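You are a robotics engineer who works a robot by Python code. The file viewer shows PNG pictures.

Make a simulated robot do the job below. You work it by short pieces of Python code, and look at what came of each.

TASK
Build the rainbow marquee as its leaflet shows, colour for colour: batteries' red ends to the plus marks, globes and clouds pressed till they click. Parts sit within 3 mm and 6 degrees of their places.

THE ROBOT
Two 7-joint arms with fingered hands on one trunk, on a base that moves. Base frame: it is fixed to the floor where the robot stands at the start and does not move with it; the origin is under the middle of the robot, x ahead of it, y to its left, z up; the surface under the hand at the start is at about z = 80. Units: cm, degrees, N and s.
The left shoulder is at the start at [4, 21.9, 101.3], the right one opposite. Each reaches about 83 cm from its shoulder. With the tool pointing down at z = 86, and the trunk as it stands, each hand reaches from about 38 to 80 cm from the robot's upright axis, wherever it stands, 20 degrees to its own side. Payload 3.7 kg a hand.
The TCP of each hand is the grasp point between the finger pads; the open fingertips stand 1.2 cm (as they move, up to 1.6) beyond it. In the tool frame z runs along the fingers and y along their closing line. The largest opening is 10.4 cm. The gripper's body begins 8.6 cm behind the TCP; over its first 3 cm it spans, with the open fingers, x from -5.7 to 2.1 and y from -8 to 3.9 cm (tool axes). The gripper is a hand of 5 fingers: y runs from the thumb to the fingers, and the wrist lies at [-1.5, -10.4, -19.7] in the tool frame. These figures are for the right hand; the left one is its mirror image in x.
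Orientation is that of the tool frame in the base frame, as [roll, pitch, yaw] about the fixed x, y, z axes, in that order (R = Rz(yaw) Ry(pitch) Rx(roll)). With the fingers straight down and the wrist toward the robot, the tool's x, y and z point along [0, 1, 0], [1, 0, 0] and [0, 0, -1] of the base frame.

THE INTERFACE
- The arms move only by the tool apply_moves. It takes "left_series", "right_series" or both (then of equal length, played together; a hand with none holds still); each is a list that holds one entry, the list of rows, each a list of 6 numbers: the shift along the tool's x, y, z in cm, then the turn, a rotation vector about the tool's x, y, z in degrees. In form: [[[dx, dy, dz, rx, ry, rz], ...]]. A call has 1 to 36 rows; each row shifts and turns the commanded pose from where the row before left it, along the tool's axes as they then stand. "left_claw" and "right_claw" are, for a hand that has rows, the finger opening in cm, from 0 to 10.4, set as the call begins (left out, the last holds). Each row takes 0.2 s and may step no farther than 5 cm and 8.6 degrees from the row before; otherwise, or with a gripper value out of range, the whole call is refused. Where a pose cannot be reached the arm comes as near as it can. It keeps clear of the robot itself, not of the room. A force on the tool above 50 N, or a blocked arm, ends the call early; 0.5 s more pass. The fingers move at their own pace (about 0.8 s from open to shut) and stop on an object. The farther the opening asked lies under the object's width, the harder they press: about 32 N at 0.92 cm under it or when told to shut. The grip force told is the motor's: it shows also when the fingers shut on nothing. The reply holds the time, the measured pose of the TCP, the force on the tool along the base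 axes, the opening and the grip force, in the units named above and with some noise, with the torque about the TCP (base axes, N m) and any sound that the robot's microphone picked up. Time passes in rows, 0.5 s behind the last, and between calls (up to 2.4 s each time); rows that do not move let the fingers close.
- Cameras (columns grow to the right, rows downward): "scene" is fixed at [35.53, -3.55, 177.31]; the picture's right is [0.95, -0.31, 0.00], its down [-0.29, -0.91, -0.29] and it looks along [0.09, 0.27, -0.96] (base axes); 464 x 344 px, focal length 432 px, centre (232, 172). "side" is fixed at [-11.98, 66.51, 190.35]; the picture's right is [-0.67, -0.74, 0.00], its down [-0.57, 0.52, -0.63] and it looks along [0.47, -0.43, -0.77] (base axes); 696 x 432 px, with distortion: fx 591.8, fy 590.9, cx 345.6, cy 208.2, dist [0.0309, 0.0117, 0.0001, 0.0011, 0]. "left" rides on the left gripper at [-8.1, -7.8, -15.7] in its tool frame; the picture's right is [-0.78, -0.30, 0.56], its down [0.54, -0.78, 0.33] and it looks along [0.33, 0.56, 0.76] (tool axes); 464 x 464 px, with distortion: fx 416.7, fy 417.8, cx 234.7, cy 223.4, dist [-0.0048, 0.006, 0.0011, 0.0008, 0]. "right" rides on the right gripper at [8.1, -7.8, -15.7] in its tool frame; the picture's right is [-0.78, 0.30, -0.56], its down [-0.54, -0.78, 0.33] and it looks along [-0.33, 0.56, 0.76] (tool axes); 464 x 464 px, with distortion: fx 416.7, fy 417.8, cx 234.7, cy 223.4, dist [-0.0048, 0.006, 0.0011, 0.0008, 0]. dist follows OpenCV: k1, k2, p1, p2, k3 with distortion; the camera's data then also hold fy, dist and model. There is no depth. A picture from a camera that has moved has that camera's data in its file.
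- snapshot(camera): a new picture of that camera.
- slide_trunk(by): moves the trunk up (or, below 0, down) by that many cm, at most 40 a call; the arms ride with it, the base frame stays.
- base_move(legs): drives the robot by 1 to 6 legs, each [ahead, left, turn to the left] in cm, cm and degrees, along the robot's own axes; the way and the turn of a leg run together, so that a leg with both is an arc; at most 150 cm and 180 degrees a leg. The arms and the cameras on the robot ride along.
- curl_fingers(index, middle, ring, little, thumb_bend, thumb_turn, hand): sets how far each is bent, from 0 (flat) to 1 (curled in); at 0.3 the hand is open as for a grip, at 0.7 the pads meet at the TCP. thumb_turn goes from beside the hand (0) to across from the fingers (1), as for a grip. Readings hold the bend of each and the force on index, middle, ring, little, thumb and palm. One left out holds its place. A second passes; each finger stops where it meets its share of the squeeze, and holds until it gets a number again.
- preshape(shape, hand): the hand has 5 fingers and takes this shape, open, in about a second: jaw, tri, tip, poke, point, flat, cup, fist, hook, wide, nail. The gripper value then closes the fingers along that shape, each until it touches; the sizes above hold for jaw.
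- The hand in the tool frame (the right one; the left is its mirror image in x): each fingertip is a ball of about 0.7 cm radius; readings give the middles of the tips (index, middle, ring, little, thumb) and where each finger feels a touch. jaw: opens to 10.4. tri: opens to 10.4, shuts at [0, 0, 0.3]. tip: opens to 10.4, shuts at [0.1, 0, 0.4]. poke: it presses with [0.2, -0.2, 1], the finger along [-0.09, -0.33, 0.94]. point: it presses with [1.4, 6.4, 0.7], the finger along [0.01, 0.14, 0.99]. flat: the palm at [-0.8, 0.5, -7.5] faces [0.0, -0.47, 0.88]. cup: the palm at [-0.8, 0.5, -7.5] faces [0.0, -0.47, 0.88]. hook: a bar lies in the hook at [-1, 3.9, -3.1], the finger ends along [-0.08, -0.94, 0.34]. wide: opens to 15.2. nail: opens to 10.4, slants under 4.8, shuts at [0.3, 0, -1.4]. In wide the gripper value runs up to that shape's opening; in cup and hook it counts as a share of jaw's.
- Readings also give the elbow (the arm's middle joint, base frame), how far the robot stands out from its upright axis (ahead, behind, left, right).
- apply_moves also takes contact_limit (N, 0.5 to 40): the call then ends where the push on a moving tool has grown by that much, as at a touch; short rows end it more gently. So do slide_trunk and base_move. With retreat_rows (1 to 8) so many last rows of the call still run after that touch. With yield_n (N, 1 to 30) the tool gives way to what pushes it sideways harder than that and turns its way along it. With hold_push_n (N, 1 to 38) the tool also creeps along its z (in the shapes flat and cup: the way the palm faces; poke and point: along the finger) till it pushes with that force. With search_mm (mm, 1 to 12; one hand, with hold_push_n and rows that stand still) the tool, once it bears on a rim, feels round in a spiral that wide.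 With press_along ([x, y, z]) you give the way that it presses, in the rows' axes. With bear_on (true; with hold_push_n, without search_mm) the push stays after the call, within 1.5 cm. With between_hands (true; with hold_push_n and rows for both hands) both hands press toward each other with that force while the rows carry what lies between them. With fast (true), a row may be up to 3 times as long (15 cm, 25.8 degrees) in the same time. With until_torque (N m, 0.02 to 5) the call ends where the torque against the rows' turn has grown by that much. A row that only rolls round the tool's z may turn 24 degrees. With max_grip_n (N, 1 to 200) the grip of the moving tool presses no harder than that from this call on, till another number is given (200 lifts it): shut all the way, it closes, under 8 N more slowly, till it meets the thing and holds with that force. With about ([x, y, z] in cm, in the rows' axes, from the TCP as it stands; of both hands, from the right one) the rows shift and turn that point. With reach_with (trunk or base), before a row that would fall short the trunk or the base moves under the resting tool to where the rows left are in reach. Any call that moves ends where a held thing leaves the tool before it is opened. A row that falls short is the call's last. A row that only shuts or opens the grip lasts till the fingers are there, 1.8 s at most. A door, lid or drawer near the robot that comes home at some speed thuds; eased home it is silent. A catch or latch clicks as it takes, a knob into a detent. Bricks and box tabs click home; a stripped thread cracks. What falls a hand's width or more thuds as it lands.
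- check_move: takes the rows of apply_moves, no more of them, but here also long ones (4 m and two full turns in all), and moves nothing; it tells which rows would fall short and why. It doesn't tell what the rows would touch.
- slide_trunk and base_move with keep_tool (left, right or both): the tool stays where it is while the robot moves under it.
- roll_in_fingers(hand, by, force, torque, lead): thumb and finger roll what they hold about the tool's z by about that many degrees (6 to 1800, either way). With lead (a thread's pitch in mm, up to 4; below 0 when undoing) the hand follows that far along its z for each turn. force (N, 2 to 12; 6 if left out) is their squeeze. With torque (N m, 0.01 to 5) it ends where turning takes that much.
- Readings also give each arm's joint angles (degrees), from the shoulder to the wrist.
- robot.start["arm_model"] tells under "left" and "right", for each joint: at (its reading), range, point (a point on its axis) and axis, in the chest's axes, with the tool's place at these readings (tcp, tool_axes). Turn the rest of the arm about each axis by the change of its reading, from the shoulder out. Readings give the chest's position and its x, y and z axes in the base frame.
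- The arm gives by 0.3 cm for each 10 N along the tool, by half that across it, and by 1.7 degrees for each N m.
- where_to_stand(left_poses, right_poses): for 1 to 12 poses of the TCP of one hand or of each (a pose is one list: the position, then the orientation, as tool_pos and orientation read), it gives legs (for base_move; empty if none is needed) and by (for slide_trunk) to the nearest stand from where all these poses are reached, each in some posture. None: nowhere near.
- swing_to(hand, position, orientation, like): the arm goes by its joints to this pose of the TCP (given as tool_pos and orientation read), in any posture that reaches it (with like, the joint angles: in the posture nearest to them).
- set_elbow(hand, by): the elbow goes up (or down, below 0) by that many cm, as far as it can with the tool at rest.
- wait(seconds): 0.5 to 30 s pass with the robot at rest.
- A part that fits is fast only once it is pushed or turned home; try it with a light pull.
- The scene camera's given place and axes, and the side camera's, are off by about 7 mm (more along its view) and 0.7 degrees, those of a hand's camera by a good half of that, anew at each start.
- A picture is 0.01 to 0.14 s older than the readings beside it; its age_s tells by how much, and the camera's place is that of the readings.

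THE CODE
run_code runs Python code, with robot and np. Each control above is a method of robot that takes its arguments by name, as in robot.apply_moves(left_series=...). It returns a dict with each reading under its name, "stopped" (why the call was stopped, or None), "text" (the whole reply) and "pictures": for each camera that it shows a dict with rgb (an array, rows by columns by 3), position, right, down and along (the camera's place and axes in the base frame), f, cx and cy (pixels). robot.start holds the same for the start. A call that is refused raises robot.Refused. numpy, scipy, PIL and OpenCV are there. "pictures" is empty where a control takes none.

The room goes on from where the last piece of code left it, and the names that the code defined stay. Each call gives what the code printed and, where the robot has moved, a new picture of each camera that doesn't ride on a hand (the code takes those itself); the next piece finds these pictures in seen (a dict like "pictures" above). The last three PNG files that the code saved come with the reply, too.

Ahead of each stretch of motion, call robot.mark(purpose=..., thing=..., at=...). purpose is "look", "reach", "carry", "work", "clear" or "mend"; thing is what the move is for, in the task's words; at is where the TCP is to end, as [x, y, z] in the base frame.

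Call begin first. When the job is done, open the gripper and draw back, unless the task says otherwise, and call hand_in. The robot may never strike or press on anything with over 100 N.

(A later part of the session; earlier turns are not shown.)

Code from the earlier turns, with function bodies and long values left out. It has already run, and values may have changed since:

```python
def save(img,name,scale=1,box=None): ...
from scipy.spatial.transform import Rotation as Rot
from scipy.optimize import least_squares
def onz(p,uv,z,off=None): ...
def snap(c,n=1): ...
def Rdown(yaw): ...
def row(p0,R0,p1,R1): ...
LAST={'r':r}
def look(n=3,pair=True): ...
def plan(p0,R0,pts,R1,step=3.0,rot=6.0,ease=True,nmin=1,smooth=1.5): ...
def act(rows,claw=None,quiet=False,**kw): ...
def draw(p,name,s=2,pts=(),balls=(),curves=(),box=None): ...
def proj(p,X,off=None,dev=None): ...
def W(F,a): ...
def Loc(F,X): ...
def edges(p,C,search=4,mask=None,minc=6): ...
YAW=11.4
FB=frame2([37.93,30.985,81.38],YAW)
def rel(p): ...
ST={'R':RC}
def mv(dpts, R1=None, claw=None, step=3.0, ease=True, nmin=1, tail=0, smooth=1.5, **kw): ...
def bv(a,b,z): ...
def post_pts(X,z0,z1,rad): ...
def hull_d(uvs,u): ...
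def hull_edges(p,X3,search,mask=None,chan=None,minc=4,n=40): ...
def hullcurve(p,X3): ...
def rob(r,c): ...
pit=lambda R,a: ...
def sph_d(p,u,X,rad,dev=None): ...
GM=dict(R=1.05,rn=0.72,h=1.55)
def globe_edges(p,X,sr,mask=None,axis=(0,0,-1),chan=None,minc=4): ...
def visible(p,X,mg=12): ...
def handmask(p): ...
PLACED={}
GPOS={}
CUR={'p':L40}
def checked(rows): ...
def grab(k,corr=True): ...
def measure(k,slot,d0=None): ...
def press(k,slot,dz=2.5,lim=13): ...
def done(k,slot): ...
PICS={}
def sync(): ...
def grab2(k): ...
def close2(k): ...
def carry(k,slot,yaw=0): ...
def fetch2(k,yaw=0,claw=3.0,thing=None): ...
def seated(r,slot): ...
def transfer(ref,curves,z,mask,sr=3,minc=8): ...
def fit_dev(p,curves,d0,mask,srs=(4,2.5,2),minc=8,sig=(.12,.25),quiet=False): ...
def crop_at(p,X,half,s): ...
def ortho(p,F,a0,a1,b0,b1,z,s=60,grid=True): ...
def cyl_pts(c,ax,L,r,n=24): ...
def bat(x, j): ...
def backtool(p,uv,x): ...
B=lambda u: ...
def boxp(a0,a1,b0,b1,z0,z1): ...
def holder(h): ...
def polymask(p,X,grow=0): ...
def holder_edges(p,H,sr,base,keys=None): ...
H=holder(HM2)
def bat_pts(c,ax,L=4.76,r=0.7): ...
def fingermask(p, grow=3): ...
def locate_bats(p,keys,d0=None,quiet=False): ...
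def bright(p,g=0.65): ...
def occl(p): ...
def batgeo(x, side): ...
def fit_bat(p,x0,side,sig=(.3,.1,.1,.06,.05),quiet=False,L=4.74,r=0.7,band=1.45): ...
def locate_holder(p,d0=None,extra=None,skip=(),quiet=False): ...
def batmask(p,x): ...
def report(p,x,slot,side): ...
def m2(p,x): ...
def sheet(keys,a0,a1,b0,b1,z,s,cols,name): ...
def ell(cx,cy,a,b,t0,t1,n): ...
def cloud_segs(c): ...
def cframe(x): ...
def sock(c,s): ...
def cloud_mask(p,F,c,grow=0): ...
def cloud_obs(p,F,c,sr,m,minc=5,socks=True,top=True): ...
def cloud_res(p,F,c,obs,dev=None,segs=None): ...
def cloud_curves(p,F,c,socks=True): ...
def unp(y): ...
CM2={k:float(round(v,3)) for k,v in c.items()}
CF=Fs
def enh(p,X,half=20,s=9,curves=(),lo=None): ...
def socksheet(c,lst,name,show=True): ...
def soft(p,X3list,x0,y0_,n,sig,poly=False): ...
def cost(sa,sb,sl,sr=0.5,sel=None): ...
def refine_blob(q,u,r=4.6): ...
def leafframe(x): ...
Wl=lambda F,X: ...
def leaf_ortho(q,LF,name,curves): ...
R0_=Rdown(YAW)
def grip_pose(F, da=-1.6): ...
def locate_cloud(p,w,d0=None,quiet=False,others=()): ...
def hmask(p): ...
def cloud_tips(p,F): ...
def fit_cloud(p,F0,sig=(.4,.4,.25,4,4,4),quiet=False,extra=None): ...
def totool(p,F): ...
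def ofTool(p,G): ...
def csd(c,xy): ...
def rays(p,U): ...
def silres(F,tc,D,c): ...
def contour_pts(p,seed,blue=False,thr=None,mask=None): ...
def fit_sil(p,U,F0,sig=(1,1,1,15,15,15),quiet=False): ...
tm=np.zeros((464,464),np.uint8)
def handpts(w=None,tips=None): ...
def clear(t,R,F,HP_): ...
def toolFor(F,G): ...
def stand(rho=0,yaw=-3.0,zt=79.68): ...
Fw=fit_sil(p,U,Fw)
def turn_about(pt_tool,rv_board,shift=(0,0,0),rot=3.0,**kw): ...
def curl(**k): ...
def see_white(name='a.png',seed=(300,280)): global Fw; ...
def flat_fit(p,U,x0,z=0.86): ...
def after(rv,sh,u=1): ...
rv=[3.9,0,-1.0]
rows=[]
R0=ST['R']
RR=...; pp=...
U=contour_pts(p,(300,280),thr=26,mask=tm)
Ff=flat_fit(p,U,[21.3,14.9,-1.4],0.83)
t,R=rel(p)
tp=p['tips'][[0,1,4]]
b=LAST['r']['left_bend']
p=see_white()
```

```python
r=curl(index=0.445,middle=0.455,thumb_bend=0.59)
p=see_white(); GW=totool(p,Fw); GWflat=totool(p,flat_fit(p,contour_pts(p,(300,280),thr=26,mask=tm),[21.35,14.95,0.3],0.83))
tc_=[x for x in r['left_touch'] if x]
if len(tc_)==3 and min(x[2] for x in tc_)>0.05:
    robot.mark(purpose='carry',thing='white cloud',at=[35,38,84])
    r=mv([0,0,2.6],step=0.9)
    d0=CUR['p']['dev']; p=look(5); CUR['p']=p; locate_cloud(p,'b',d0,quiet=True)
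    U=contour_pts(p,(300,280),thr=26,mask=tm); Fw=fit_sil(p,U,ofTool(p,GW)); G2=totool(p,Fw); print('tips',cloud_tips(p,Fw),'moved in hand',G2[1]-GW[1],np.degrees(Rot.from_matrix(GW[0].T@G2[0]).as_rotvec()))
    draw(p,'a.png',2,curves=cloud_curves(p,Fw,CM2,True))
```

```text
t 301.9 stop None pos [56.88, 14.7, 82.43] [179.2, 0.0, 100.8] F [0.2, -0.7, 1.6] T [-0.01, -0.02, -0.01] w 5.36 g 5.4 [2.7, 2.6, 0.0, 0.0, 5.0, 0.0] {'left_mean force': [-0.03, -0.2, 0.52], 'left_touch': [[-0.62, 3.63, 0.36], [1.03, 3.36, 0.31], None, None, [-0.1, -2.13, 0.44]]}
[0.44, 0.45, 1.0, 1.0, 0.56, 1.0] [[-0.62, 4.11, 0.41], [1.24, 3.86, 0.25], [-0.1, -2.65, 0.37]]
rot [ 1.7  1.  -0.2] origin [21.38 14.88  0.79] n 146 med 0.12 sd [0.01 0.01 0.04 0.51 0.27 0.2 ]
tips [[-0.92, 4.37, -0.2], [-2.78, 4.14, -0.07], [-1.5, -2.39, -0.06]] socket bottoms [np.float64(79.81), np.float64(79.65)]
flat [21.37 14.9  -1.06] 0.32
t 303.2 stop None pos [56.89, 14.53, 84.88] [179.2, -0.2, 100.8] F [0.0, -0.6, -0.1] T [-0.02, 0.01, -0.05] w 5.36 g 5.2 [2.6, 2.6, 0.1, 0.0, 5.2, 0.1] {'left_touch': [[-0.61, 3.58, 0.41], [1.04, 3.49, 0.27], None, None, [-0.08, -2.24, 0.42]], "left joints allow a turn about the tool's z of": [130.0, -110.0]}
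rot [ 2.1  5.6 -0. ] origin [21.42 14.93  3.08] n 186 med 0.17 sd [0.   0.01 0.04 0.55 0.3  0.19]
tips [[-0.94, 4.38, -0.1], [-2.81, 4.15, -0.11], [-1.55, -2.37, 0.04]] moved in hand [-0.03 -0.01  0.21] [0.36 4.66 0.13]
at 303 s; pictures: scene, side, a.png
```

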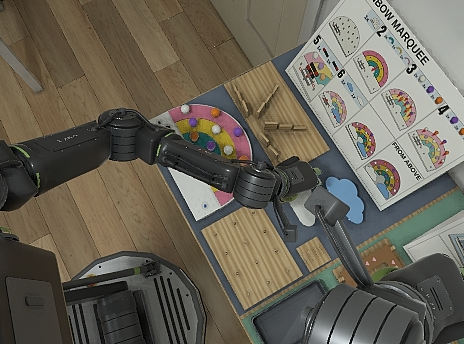

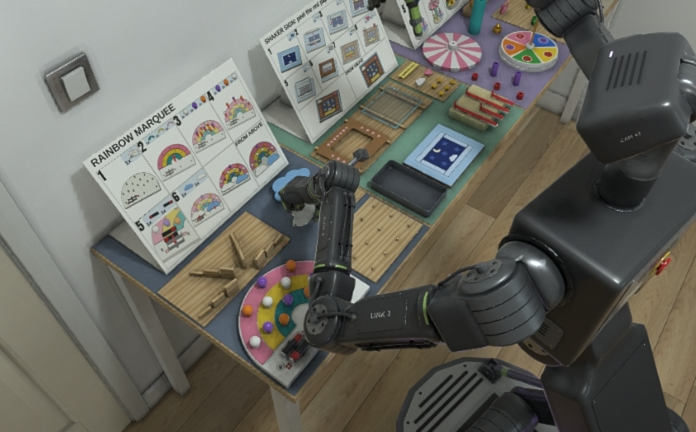

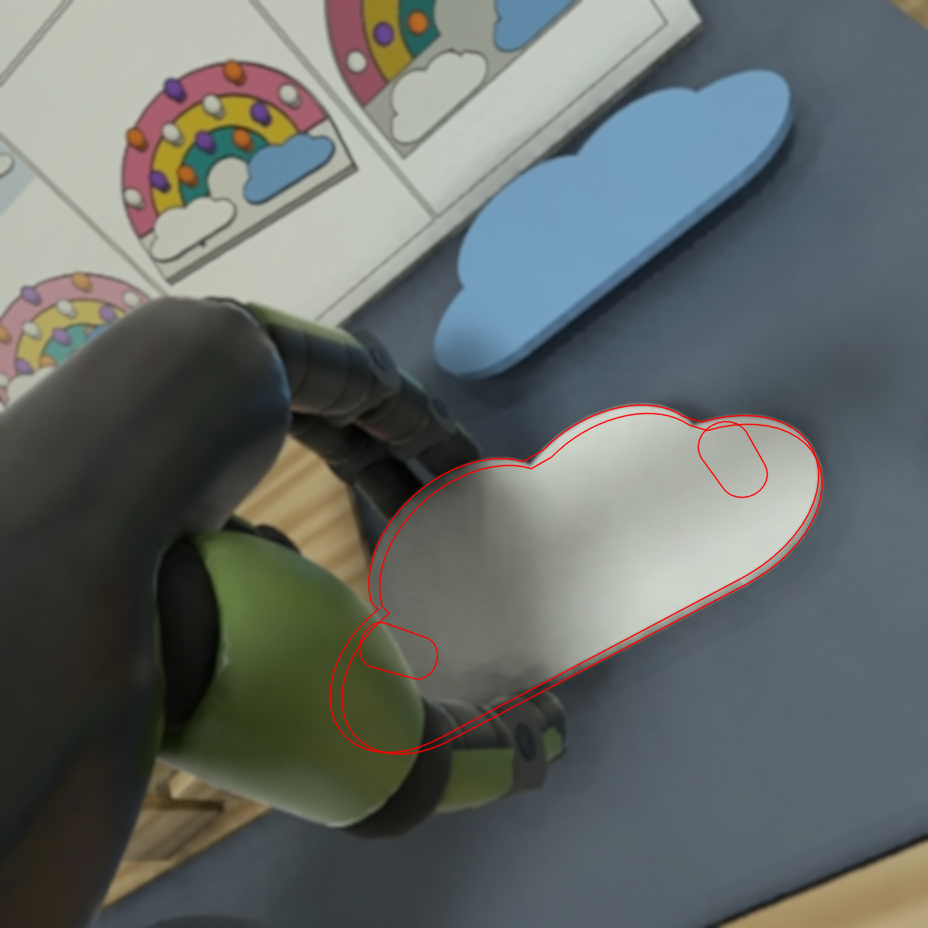

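```python
for i in range(2):
    d0=CUR['p']['dev']; p=look(4); p['dev']=d0.copy()
    U=contour_pts(p,(300,280),thr=26,mask=tm); F2=fit_sil(p,U,Fw); print(cloud_tips(p,F2),p.get('time_s'),p.get('age_s'))
```

```text
rot [ 2.1  5.5 -0.1] origin [21.42 14.94  3.07] n 187 med 0.18 sd [0.   0.02 0.04 0.55 0.3  0.17]
[[-0.94, 4.38, -0.1], [-2.81, 4.15, -0.1], [-1.54, -2.37, 0.05]] None 0.05
rot [ 2.2  5.5 -0.1] origin [21.42 14.94  3.07] n 184 med 0.18 sd [0.   0.01 0.04 0.57 0.3  0.18]
[[-0.94, 4.38, -0.1], [-2.81, 4.15, -0.11], [-1.54, -2.38, 0.05]] None 0.05
at 303 s; pictures: none, as the robot has not moved
```

```python
p=CUR['p']; t,R=rel(p)
BIAS=Rot.from_rotvec(FB[0]@np.radians([-0.2,-0.9,-0.4])).as_matrix()
def unbias(F):
    pv=W(F,np.array([[0,1.15,0]]))[0]; return (BIAS@F[0],pv+BIAS@(F[1]-pv)+bv(0,-0.02,0.04))
GW=totool(p,unbias(Fw))
SEAT={'w':cframe([-6.98,-4.45,2.45,0]),'b':cframe([7.0,-4.45,2.45,0])}
th_,Rh=toolFor((SEAT['w'][0],SEAT['w'][1]+[0,0,1.85]),GW); dR=Rh@R.T; print(th_,np.degrees(FB[0].T@Rot.from_matrix(dR).as_rotvec()))
robot.mark(purpose='carry',thing='white cloud',at=list(th_-[0,0,1.85]))
tr=np.array(LAST['r']['left_tool_pos'])
rows=plan(tr,ST['R'],[np.r_[tr[:2]+0.08*(th_-tr)[:2],88.2],np.r_[th_[:2],88.5],th_+[0.05,0,0]],dR@ST['R'],step=2.2,smooth=2.0); print(len(rows))
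r=act(checked(rows)); ST['R']=dR@ST['R']
p=look(6); CUR['p']=p; PICS['sCw']=p; p['dev']=np.array([-0.05,0.0,0,-0.15,0,0.35])
draw(p,'a.png',2,curves=cloud_curves(p,ofTool(p,GW),CM2,False)); save(p['rgb'],'b.png',4,(150,150,450,420))
```

```text
[32.15 38.61 86.  ] [-1.94 -4.72  0.44]
24
t 309.2 stop None pos [32.27, 38.56, 85.96] [-179.1, 4.5, 101.3] F [-0.1, 0.2, -0.4] T [0.02, 0.03, 0.01] w 5.37 g 4.8 [2.6, 2.6, 0.0, 0.0, 5.0, 0.0] {'left_touch': [[-0.64, 3.59, 0.39], [0.98, 3.39, 0.24], None, None, [-0.15, -2.17, 0.36]], "left joints allow a turn about the tool's z of": [330.0, -110.0]}
at 309 s; pictures: scene, side, a.png, b.png
```

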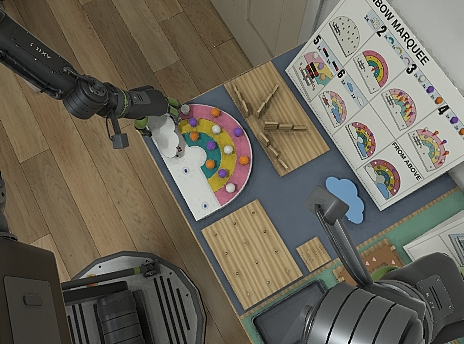

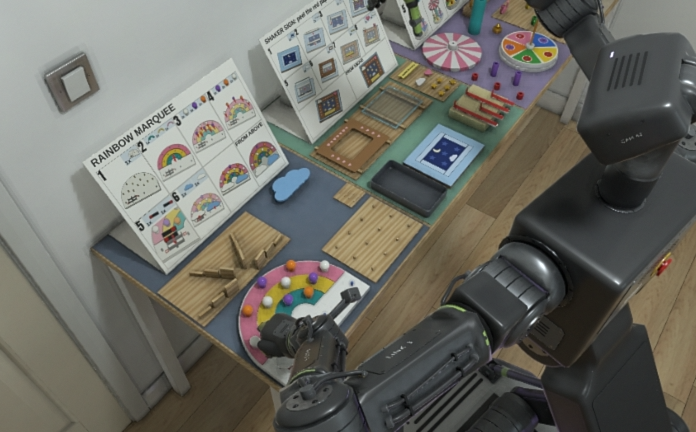

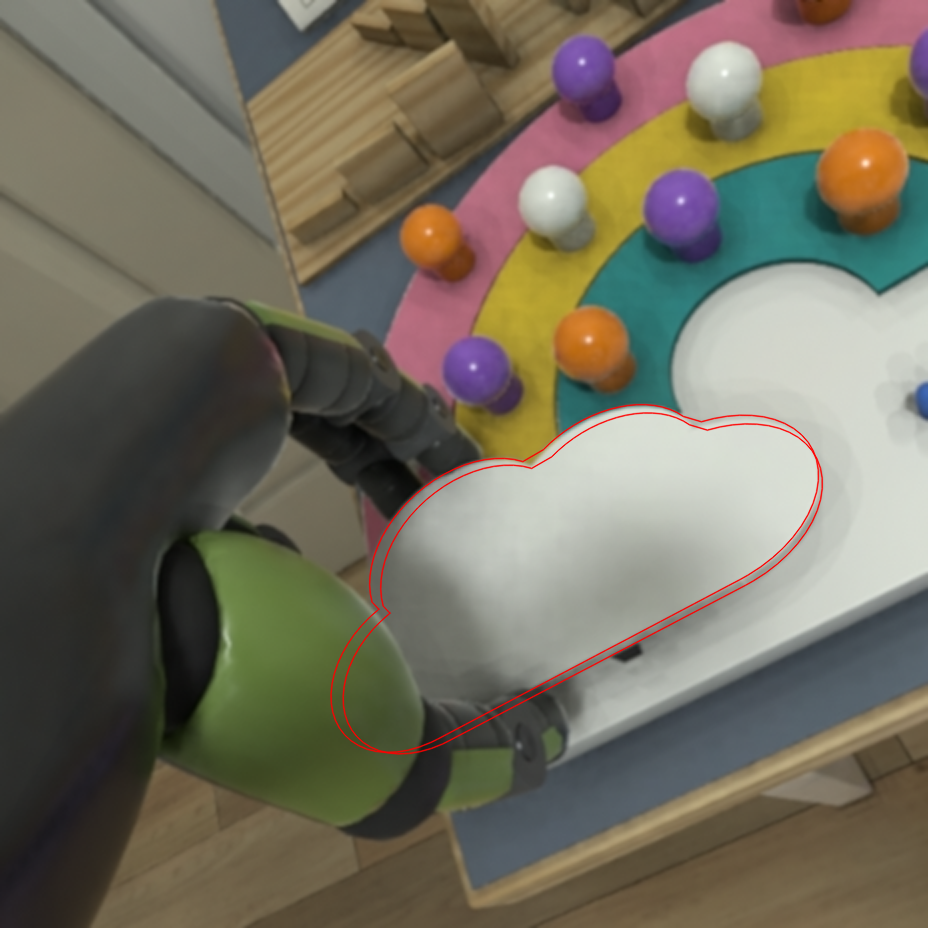

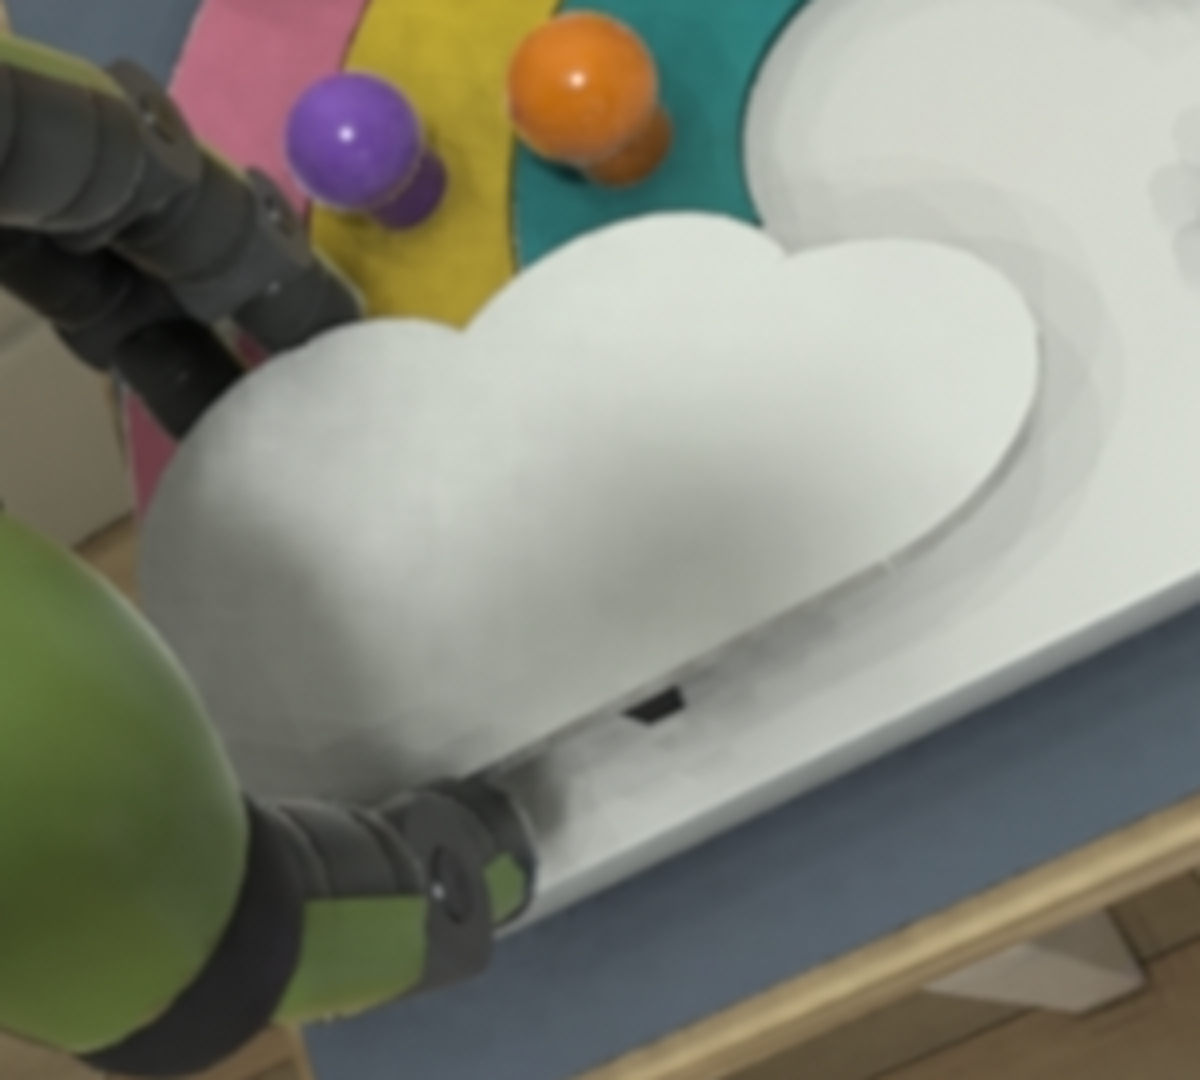

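```python
# near top edge of the board from the well-located holder pictures
for k in('sA','sB','dB'):
    q=PICS[k]; C=W(FB,np.c_[np.linspace(-9,0,40),np.full(40,-6.5),np.zeros(40)]); i,u,n=edges(q,C,3,handmask(q),5); Lb=Loc(FB,np.array([onz(q,x,81.38) for x in u]).reshape(-1,3)); print(k,len(i),np.polyfit(Lb[:,0],Lb[:,1],1).round(3))
def locate3(p,m,d0,edge_b=-6.5,quiet=False,hkeys=('postnN',)):
    p['dev']=d0.copy(); gk=[k for k in PLACED if visible(p,GPOS[k],14)]; NE=W(FB,np.c_[np.linspace(-13,13,80),np.full(80,edge_b),np.zeros(80)])
    HH={k:H[k] for k in hkeys}; HH.update({'b%d'%j:W(FB,post_pts([a,-3.3],0,1.22,0.29)) for j,a in enumerate((2.21,11.79))})
    for sr in(5,3,2):
        EG=[(k,globe_edges(p,GPOS[k],sr,m)[0]) for k in gk]; EG=[e for e in EG if len(e[1])>12]
        E=[(k,hull_edges(p,v,sr,m,[.6,.3,0.1],minc=12)) for k,v in HH.items() if visible(p,v.mean(0),0)]; E=[e for e in E if len(e[1])>5]
        i,u,n=edges(p,NE,min(sr,2.5),m,5)
        def f(x):
            r=[sph_d(p,e,GPOS[k],GM['R'],x)*0.7 for k,e in EG]+[hull_d(proj(p,HH[k],dev=x),e) for k,e in E]
            if len(i): r.append(((proj(p,NE[i],dev=x)-u)*n).sum(1))
            return np.r_[rob(np.concatenate(r),0.5 if sr<5 else 2),1.2*(x-d0)/np.array([.12]*3+[.25]*3)]
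        s=least_squares(f,p['dev']); p['dev']=s.x
    if not quiet: print('board',[k for k,e in EG],[(k,len(e)) for k,e in E],len(i),'med',np.median(np.abs(s.fun[:-6])).round(2),s.x)
def sockerr(F,w):
    out=[Loc(FB,W(F,np.array([[s*4.783,1.15,-2.45]])))[0]-Loc(FB,W(SEAT[w],np.array([[s*4.783,1.15,-2.45]])))[0] for s in(-1,1)]
    print('socket mouths off their seats: left',out[0],'right',out[1],'rot',np.degrees(Rot.from_matrix(FB[0].T@F[0]).as_rotvec()).round(1)); return np.array(out)
p=CUR['p']; m=hmask(p)|cloud_mask(p,ofTool(p,GW),CM2,3); locate3(p,m,np.array([-0.05,0.0,0,-0.15,0,0.35]))
F0=ofTool(p,GW); sockerr(F0,'w'); F1=fit_cloud(p,F0,sig=(.1,.1,.1,1,1,1)); sockerr(F1,'w')
draw(p,'a.png',2,curves=cloud_curves(p,F1,CM2,True)+[hullcurve(p,H[k]) for k in('pegL','pegR','postnN')],balls=[(GPOS[k],1.02) for k in PLACED])
```

```text
sA 27 [ 0.  -6.6]
sB 39 [ 0.   -6.61]
dB 38 [-0.01 -6.64]
board ['t0', 't1', 't2', 'y0', 'y1', 'y2', 'p1', 'p2'] [('postnN', 12)] 28 med 0.24 [-0.02  0.1  -0.1  -0.14  0.1   0.39]
socket mouths off their seats: left [-0.07  0.08  1.8 ] right [-0.07  0.15  1.81] rot [ 0.  -0.   0.5]
cloud pose change (a,b,z, about a,b,z) [-0.07  0.1  -0.09 -1.4   0.67  0.6 ] n 56 med 0.44 sd [0.01 0.02 0.03 0.45 0.4  0.26]
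socket mouths off their seats: left [-0.16  0.08  1.75] right [-0.17  0.26  1.64] rot [-1.4  0.7  1.1]
at 309 s; pictures: a.png
```

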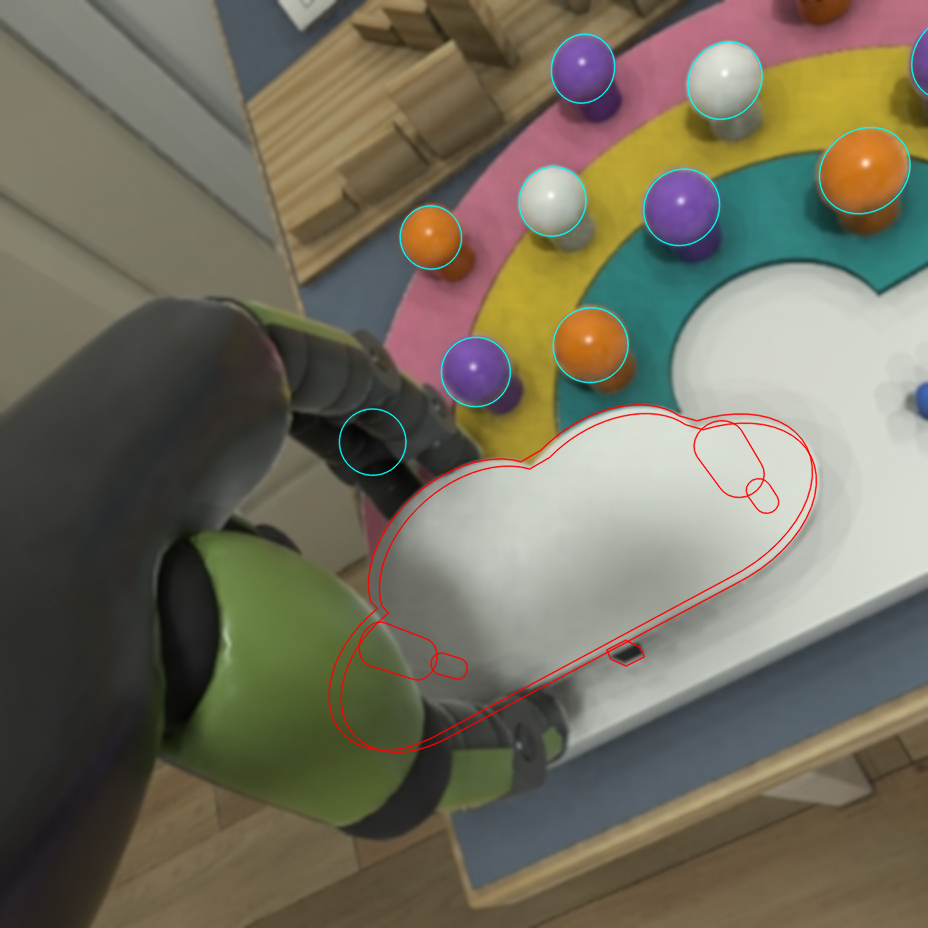

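```python
def fit_top(p,F0,sig=(.12,.12,.06,1,1,1),extra=None,quiet=False):
    m=hmask(p); m=m if extra is None else m|extra; x=np.zeros(6); piv=W(F0,np.array([[-1.6,1.1,-0.24]]))[0]; sg=cloud_segs(CM2)
    def pert(x):
        D=Rot.from_rotvec(FB[0]@np.radians(x[3:])).as_matrix(); return (D@F0[0],piv+D@(F0[1]-piv)+FB[0]@x[:3])
    for sr in(2.5,1.6,1.3):
        o=[('o',j,0)+edges(p,W(pert(x),sg[j][0]),sr,m,2.5) for j in range(5)]; o=[z for z in o if len(z[3])]
        s=least_squares(lambda x:np.r_[rob(cloud_res(p,pert(x),CM2,o),0.4),x/np.array(sig)],x); x=s.x
    if not quiet: print('top fit change',x,'n',len(s.fun)-6,'med',np.median(np.abs(s.fun[:-6])).round(2))
    return pert(x)
p=CUR['p']; locate3(p,m,np.array([-0.05,0.0,0,-0.15,0,0.35]),-6.61)
F0=ofTool(p,GW); sockerr(F0,'w'); F1=fit_top(p,F0); sockerr(F1,'w')
q=bright(p,1.0); draw(q,'a.png',4,box=(150,170,450,420),curves=cloud_curves(p,F1,CM2,False)[:1]+[hullcurve(p,H[k]) for k in('postnN',)])
sc=snap('scene',8); u=proj(sc,F1[1])[0].astype(int); draw(sc,'b.png',9,box=(u[0]-45,u[1]-45,u[0]+55,u[1]+55),curves=cloud_curves(sc,F1,CM2,False)[:1],balls=[(GPOS[k],1.02) for k in PLACED])
```

```text
board ['t0', 't1', 't2', 'y0', 'y1', 'y2', 'p1', 'p2'] [('postnN', 11)] 28 med 0.16 [-0.13  0.07 -0.   -0.19  0.11  0.44]
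socket mouths off their seats: left [-0.06 -0.05  1.9 ] right [-0.06  0.04  1.91] rot [ 0.  -0.1  0.5]
top fit change [-0.02  0.01 -0.01 -0.37  0.61 -0.25] n 68 med 0.13
socket mouths off their seats: left [-0.11 -0.04  1.92] right [-0.11  0.    1.83] rot [-0.4  0.6  0.3]
at 309 s; pictures: a.png, b.png
```

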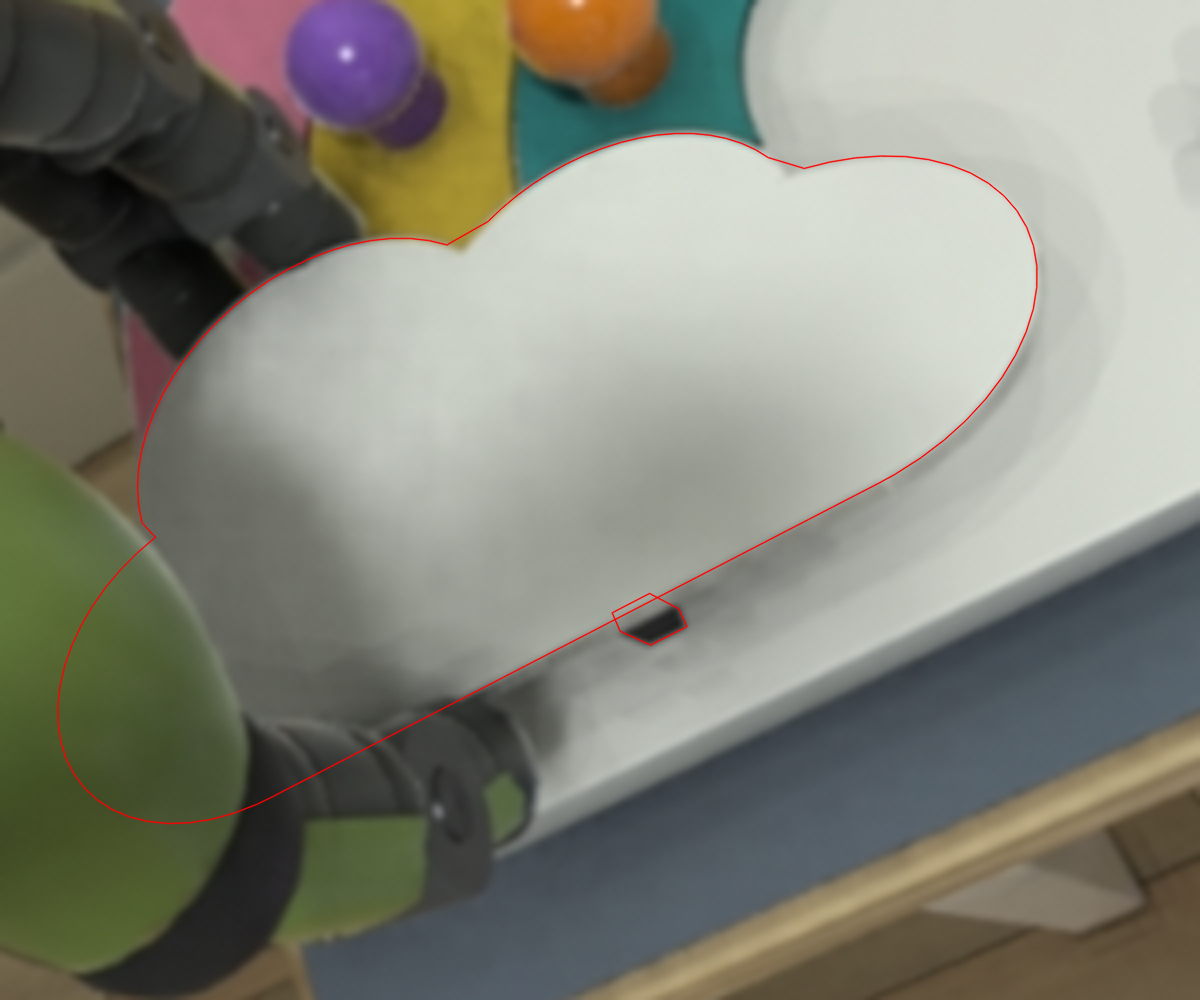

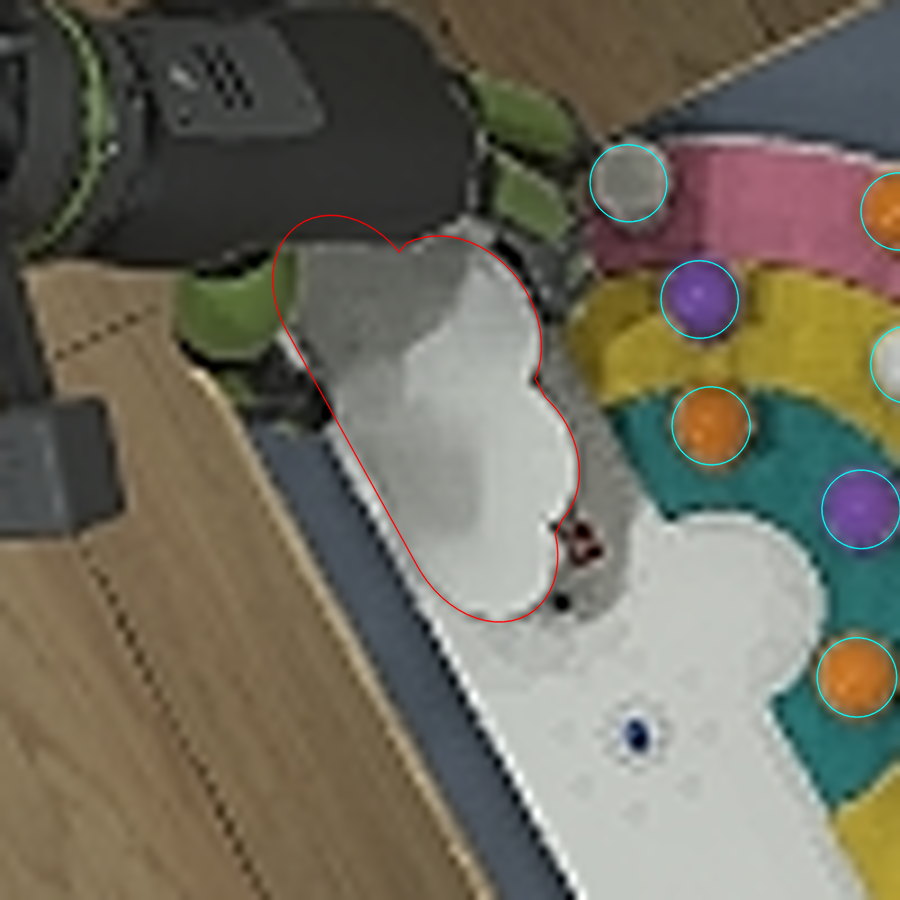

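```python
Rn=Rot.from_rotvec([0,0,np.radians(-0.35)]).as_matrix()@ST['R']
rows=plan(np.zeros(3),ST['R'],[bv(0.1,0.02,-0.35)],Rn,step=0.2,ease=False)+plan(np.zeros(3),Rn,[bv(0,0,-1.5)],Rn,step=0.22,ease=False)+[[0.]*6]
r=act(rows,contact_limit=2.5); ST['R']=Rn; print(r.get('heard'))
def see_on_board(w,G,name='a.png',sig=(.15,.15,.15,2,2,1.5)):
    d0=CUR['p']['dev']; p=look(6); CUR['p']=p; p['dev']=d0.copy(); m=hmask(p)|cloud_mask(p,ofTool(p,G),CM2,4); locate3(p,m,d0,-6.61,hkeys=('postnN',) if w=='w' else ())
    F=fit_top(p,ofTool(p,G),sig); F=fit_top(p,F,sig); e=sockerr(F,w)
    draw(p,name,3,box=(130,130,464,440),curves=cloud_curves(p,F,CM2,False)[:1]); return p,F,e
p,F1,e=see_on_board('w',GW)
```

```text
t 311.3 stop stopped in row 8 (left hand): the force on the tool changed by as much as was asked; the commanded pose now lies on the row's line, as far along as the tool got pos [32.29, 38.49, 84.94] [-179.1, 4.4, 100.8] F [0.3, -0.4, 0.5] T [0.0, -0.03, 0.01] w 5.37 g 5.0 [2.9, 2.7, 0.0, 0.0, 4.9, 0.1] {'left_touch': [[-0.59, 3.61, 0.41], [1.01, 3.33, 0.28], None, None, [-0.06, -2.19, 0.35]], "left joints allow a turn about the tool's z of": [330.0, -110.0], 'stopped in row 8 (left hand)': "the force on the tool changed by as much as was asked; the commanded pose now lies on the row's line, as far along as the tool got"}
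None
board ['t0', 't1', 't2', 'y0', 'y1', 'y2', 'p1', 'p2'] [('b0', 23)] 26 med 0.16 [ 0.   -0.04  0.06 -0.19  0.19  0.41]
top fit change [-0.02  0.    0.02 -0.51  2.64 -0.11] n 68 med 0.14
top fit change [ 0.    0.   -0.01  0.18  0.49  0.22] n 69 med 0.11
socket mouths off their seats: left [-0.04 -0.08  1.01] right [-0.05 -0.04  0.5 ] rot [-0.6  3.   0.3]
at 311 s; pictures: scene, side, a.png
```

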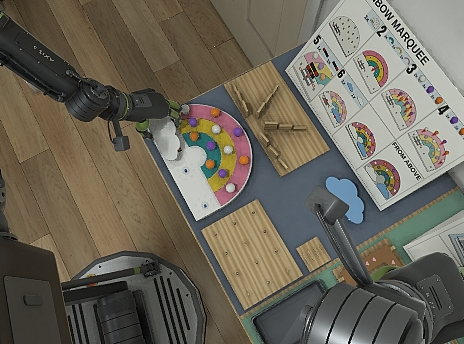

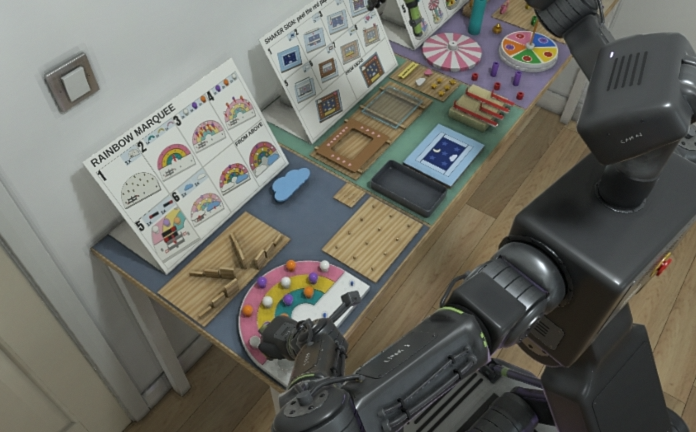

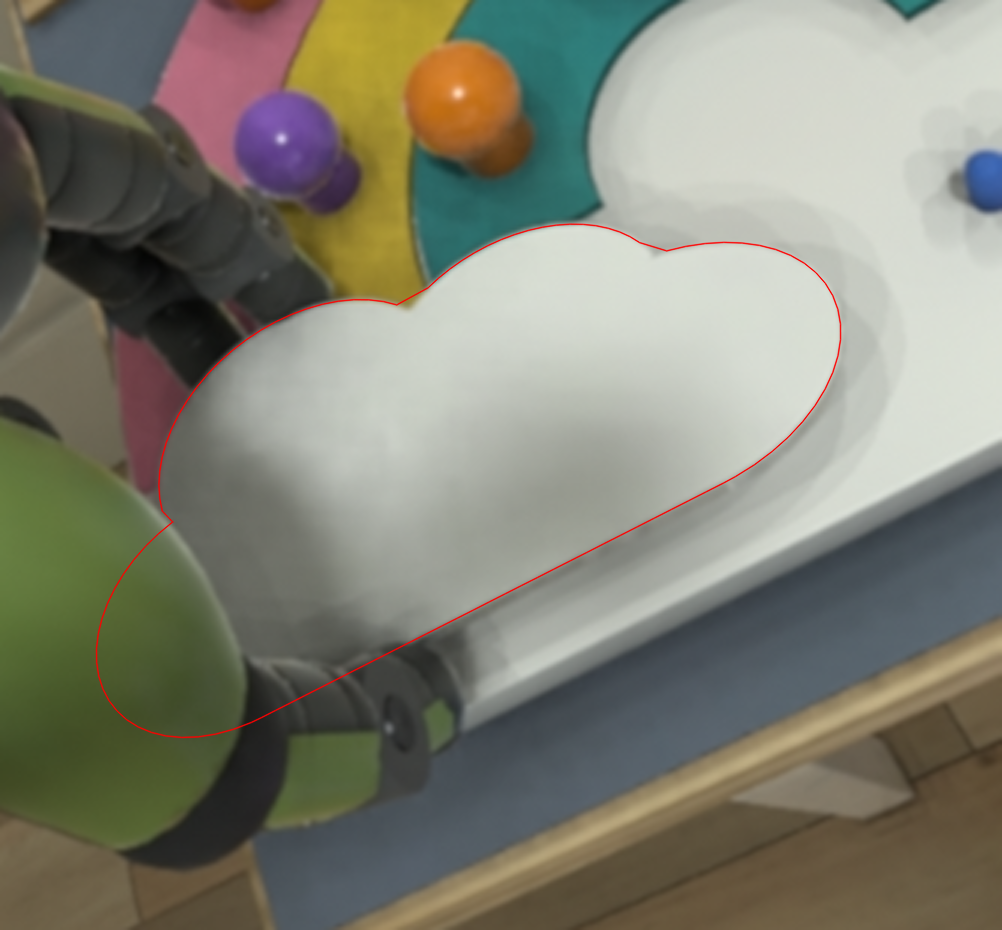

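```python
p=CUR['p']; t,R=rel(p); pegR=W(FB,np.array([[-2.2,-3.3,1.0]]))[0]; pt=R.T@(pegR-t)
D=Rot.from_rotvec([0,0,np.radians(-1.0)]).as_matrix(); R0=ST['R']; q1=R0@pt-D@R0@pt; print(FB[0].T@q1)
rows=plan(np.zeros(3),R0,[q1+bv(0,0.03,-0.08)],D@R0,step=0.06,ease=False)+plan(np.zeros(3),D@R0,[bv(0,0,-0.55)],D@R0,step=0.14,ease=False)+[[0.]*6]*2
r=act(rows,contact_limit=3); ST['R']=D@R0; print(r.get('heard'))
p,F1,e=see_on_board('w',totool(CUR['p'],F1))
```

```text
[-0.01  0.11  0.  ]
t 313.2 stop None pos [32.25, 38.61, 84.28] [-178.9, 4.5, 100.0] F [1.9, 0.3, -0.5] T [0.04, -0.07, 0.04] w 5.36 g 5.1 [2.9, 2.9, 0.1, 0.0, 4.9, 0.0] {'left_mean force': [0.04, 1.15, 0.06], 'left_touch': [[-0.56, 3.64, 0.46], [0.99, 3.33, 0.2], None, None, [-0.1, -2.17, 0.48]], "left joints allow a turn about the tool's z of": [330.0, -120.0]}
None
board ['t0', 't1', 't2', 'y0', 'y1', 'y2', 'p1', 'p2'] [('b0', 24)] 26 med 0.16 [ 0.05 -0.08  0.02 -0.19  0.33  0.39]
top fit change [-0.03 -0.   -0.01  0.41 -0.75  0.62] n 70 med 0.1
top fit change [-0.    0.   -0.01  0.1   0.03  0.04] n 70 med 0.09
socket mouths off their seats: left [-0.02  0.04  0.32] right [-0.03  0.05 -0.07] rot [-0.2  2.3  0.1]
at 313 s; pictures: scene, side, a.png
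```

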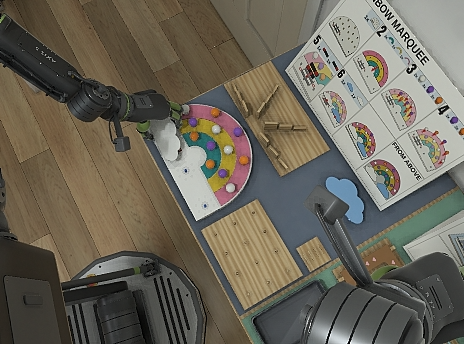

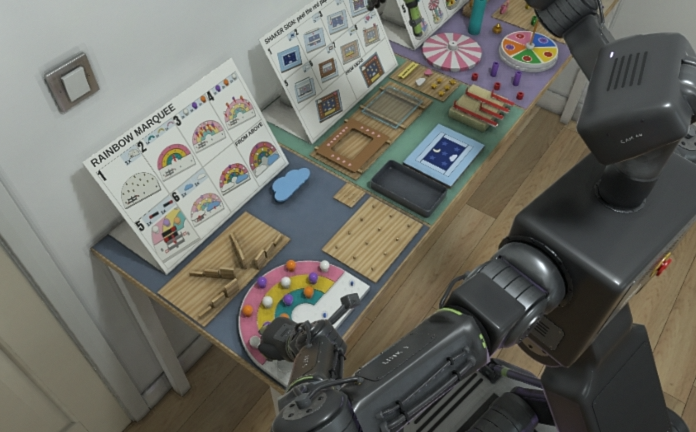

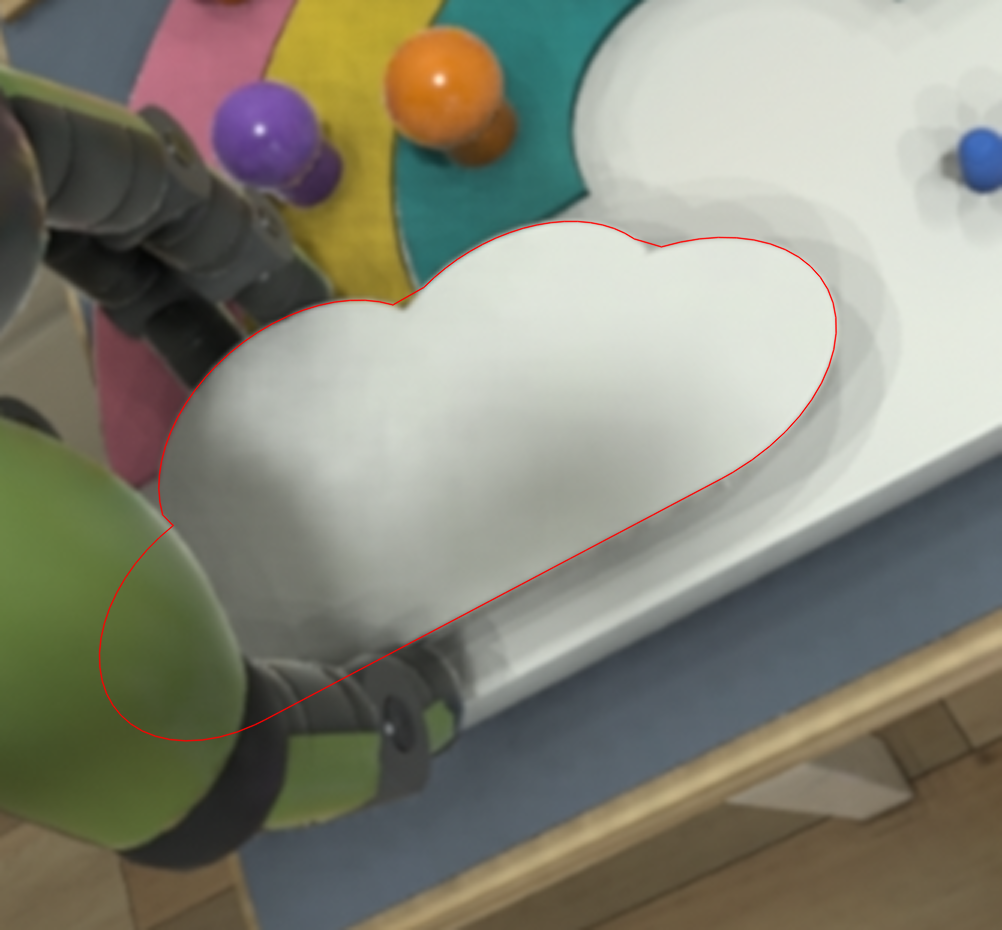

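```python
def press_cloud(w,thing,claw,lim=20,da=0.0):
    t,R=rel(CUR['p']); R1=Rdown(YAW); top=W(SEAT[w],np.array([[da,1.15,0.25]]))[0]; t1=top-R1@np.array([0,0.15,1.1])+[0,0,0.55]
    robot.mark(purpose='work',thing=thing,at=list(t1-[0,0,0.8])); sync()
    rows=[[0.]*6]+plan(t,ST['R'],[np.r_[t[:2],t1[2]-0.1],t1],R1,step=0.9,smooth=0.4)
    r=act(checked(rows),claw=claw); ST['R']=R1
    r=act([[0.]*6]*2+plan(np.zeros(3),R1,[bv(0,0,-2.0)],R1,step=0.28,ease=False)+[[0.]*6],claw=0.1,contact_limit=lim); print('heard',r.get('heard'))
    d0=CUR['p']['dev']; p=look(6); CUR['p']=p; p['dev']=d0.copy(); m=hmask(p)|cloud_mask(p,SEAT[w],CM2,5); locate3(p,m,d0,-6.61,hkeys=())
    F=fit_top(p,SEAT[w],(.1,.1,.2,1,2,1)); sockerr(F,w)
    draw(p,'a.png',3,box=(130,130,464,440),curves=cloud_curves(p,SEAT[w],CM2,False)[:1]); return r
r=press_cloud('w','white cloud',7.4,da=-0.3)
```

```text
t 315.3 stop None pos [33.18, 37.28, 85.66] [179.9, 0.3, 100.9] F [0.0, 0.8, 0.6] T [-0.01, 0.03, 0.0] w 7.3 g 0.0 [0.0, 0.0, 0.1, 0.0, 0.0, 0.0] {"left joints allow a turn about the tool's z of": [330.0, -100.0]}
t 320.1 stop stopped in row 9 (left hand): the force on the tool changed by as much as was asked; the commanded pose now lies on the row's line, as far along as the tool got pos [33.39, 37.33, 85.11] [179.5, 0.2, 101.0] F [1.3, 0.9, 2.8] T [0.0, -0.02, 0.01] w 0.01 g 12.3 [0.0, 0.0, 0.2, 0.1, 0.0, 0.0] {"left joints allow a turn about the tool's z of": [330.0, -110.0], 'heard': 'snap', 'stopped in row 9 (left hand)': "the force on the tool changed by as much as was asked; the commanded pose now lies on the row's line, as far along as the tool got"}
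heard snap
board ['t0', 't1', 't2', 'y0', 'y1', 'y2', 'p1', 'p2'] [('b0', 36)] 41 med 0.16 [ 0.04  0.08  0.1  -0.12  0.28  0.38]
top fit change [-0.07  0.05 -0.06 -0.42  0.67  0.18] n 67 med 0.11
socket mouths off their seats: left [-0.09  0.02 -0.03] right [-0.09  0.05 -0.14] rot [-0.4  0.7  0.2]
at 320 s; pictures: scene, side, a.png
```

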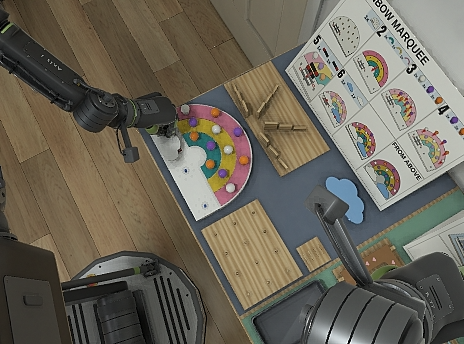

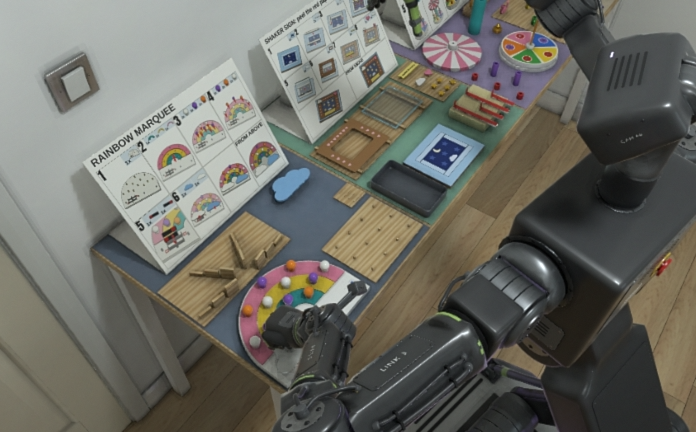

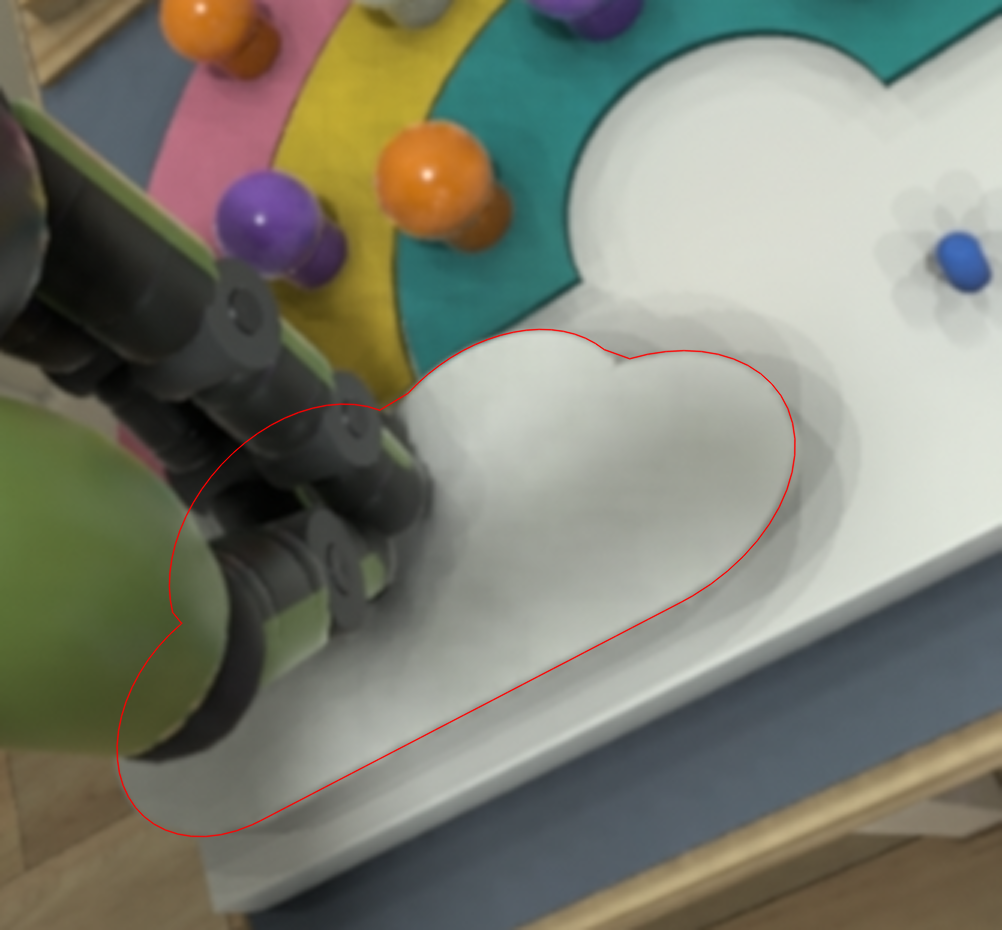

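```python
print(LAST['r']['text'][:600])
def grip_pose2(F,da=-0.9):
    R=pit(F[0]@FB[0].T@R0_,-0.8); mid=W(F,np.array([[da,1.14,-0.18]]))[0]; return mid-R@np.array([0,-0.05,0.33]),R
tBl,RBl=grip_pose2(CF['b']); print(tBl)
t0=np.array(LAST['r']['left_tool_pos'])-[0,0,0.1]; sync()
robot.mark(purpose='reach',thing='blue cloud',at=list(tBl))
rows=plan(t0,ST['R'],[np.r_[t0[:2],87.6],np.r_[tBl[:2],87.0],tBl+[0.05,0,1.7]],RBl,step=3.0,smooth=2.0)
r=act(checked(rows),claw=6.4); ST['R']=RBl
p=look(5); CUR['p']=p; PICS['hCb']=p; print(p['tips'].round(2).tolist()); locate_cloud(p,'b')
t,R=rel(p); print('to go',FB[0].T@(tBl-t),FB[0].T@Rot.from_matrix(RBl@R.T).as_rotvec()*57.3,cloud_tips(p,CF['b']))
draw(p,'a.png',2,curves=cloud_curves(p,CF['b'],CM2,False))
```

```text
time_s: 320.1
left_tool_pos: [33.39, 37.33, 85.11]
left_orientation: [179.5, 0.2, 101.0]
left_ft_force: [1.3, 0.9, 2.8]
left_wrist_torque: [0.0, -0.02, 0.01]
left_width: 0.01
left_grip_force: 12.3
left_shape: tri
left_bend: [0.71, 0.72, 1.0, 1.0, 0.72, 1.0]
left_finger forces: [0.0, 0.0, 0.2, 0.1, 0.0, 0.0]
left_fingertips: [[-0.92, 0.07, 0.44], [0.98, 0.13, 0.3], [2.53, -0.49, -6.59], [3.7, -0.58, -6.97], [0.01, -0.38, 0.17]]
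left_joint angles: [1.0, 97.0, -42.0, 133.6, 17.1, -45.8, 90.7]
left_elbow: [5.36, 53.59, 121.85]
right_tool_pos: [54.29, -7.18, 127.08]
right_orientation: [-179.8, 0.0,
[68.49 11.42 82.38]
t 325.6 stop None pos [68.38, 11.76, 84.03] [179.7, 0.3, 103.5] F [0.1, 0.4, 0.1] T [-0.01, 0.02, 0.03] w 6.47 g 0.2 [0.0, 0.0, 0.0, 0.1, 0.1, 0.0] {"left joints allow a turn about the tool's z of": [60.0, -30.0]}
[[-0.85, 3.88, 0.37], [0.87, 3.94, 0.38], [2.5, -0.7, -5.6], [3.59, -0.75, -6.17], [-0.12, -3.92, 0.28]]
cloud fit n 62 med 0.11 [-0.09 -0.09  0.15  0.08 -0.05 -0.06]
to go [ 0.29  0.08 -1.66] [ 0.53  0.15 -0.25] [[-0.36, 5.0, 1.46], [-2.08, 5.06, 1.45], [-1.06, -2.8, 1.51]]
at 326 s; pictures: scene, side, a.png
```

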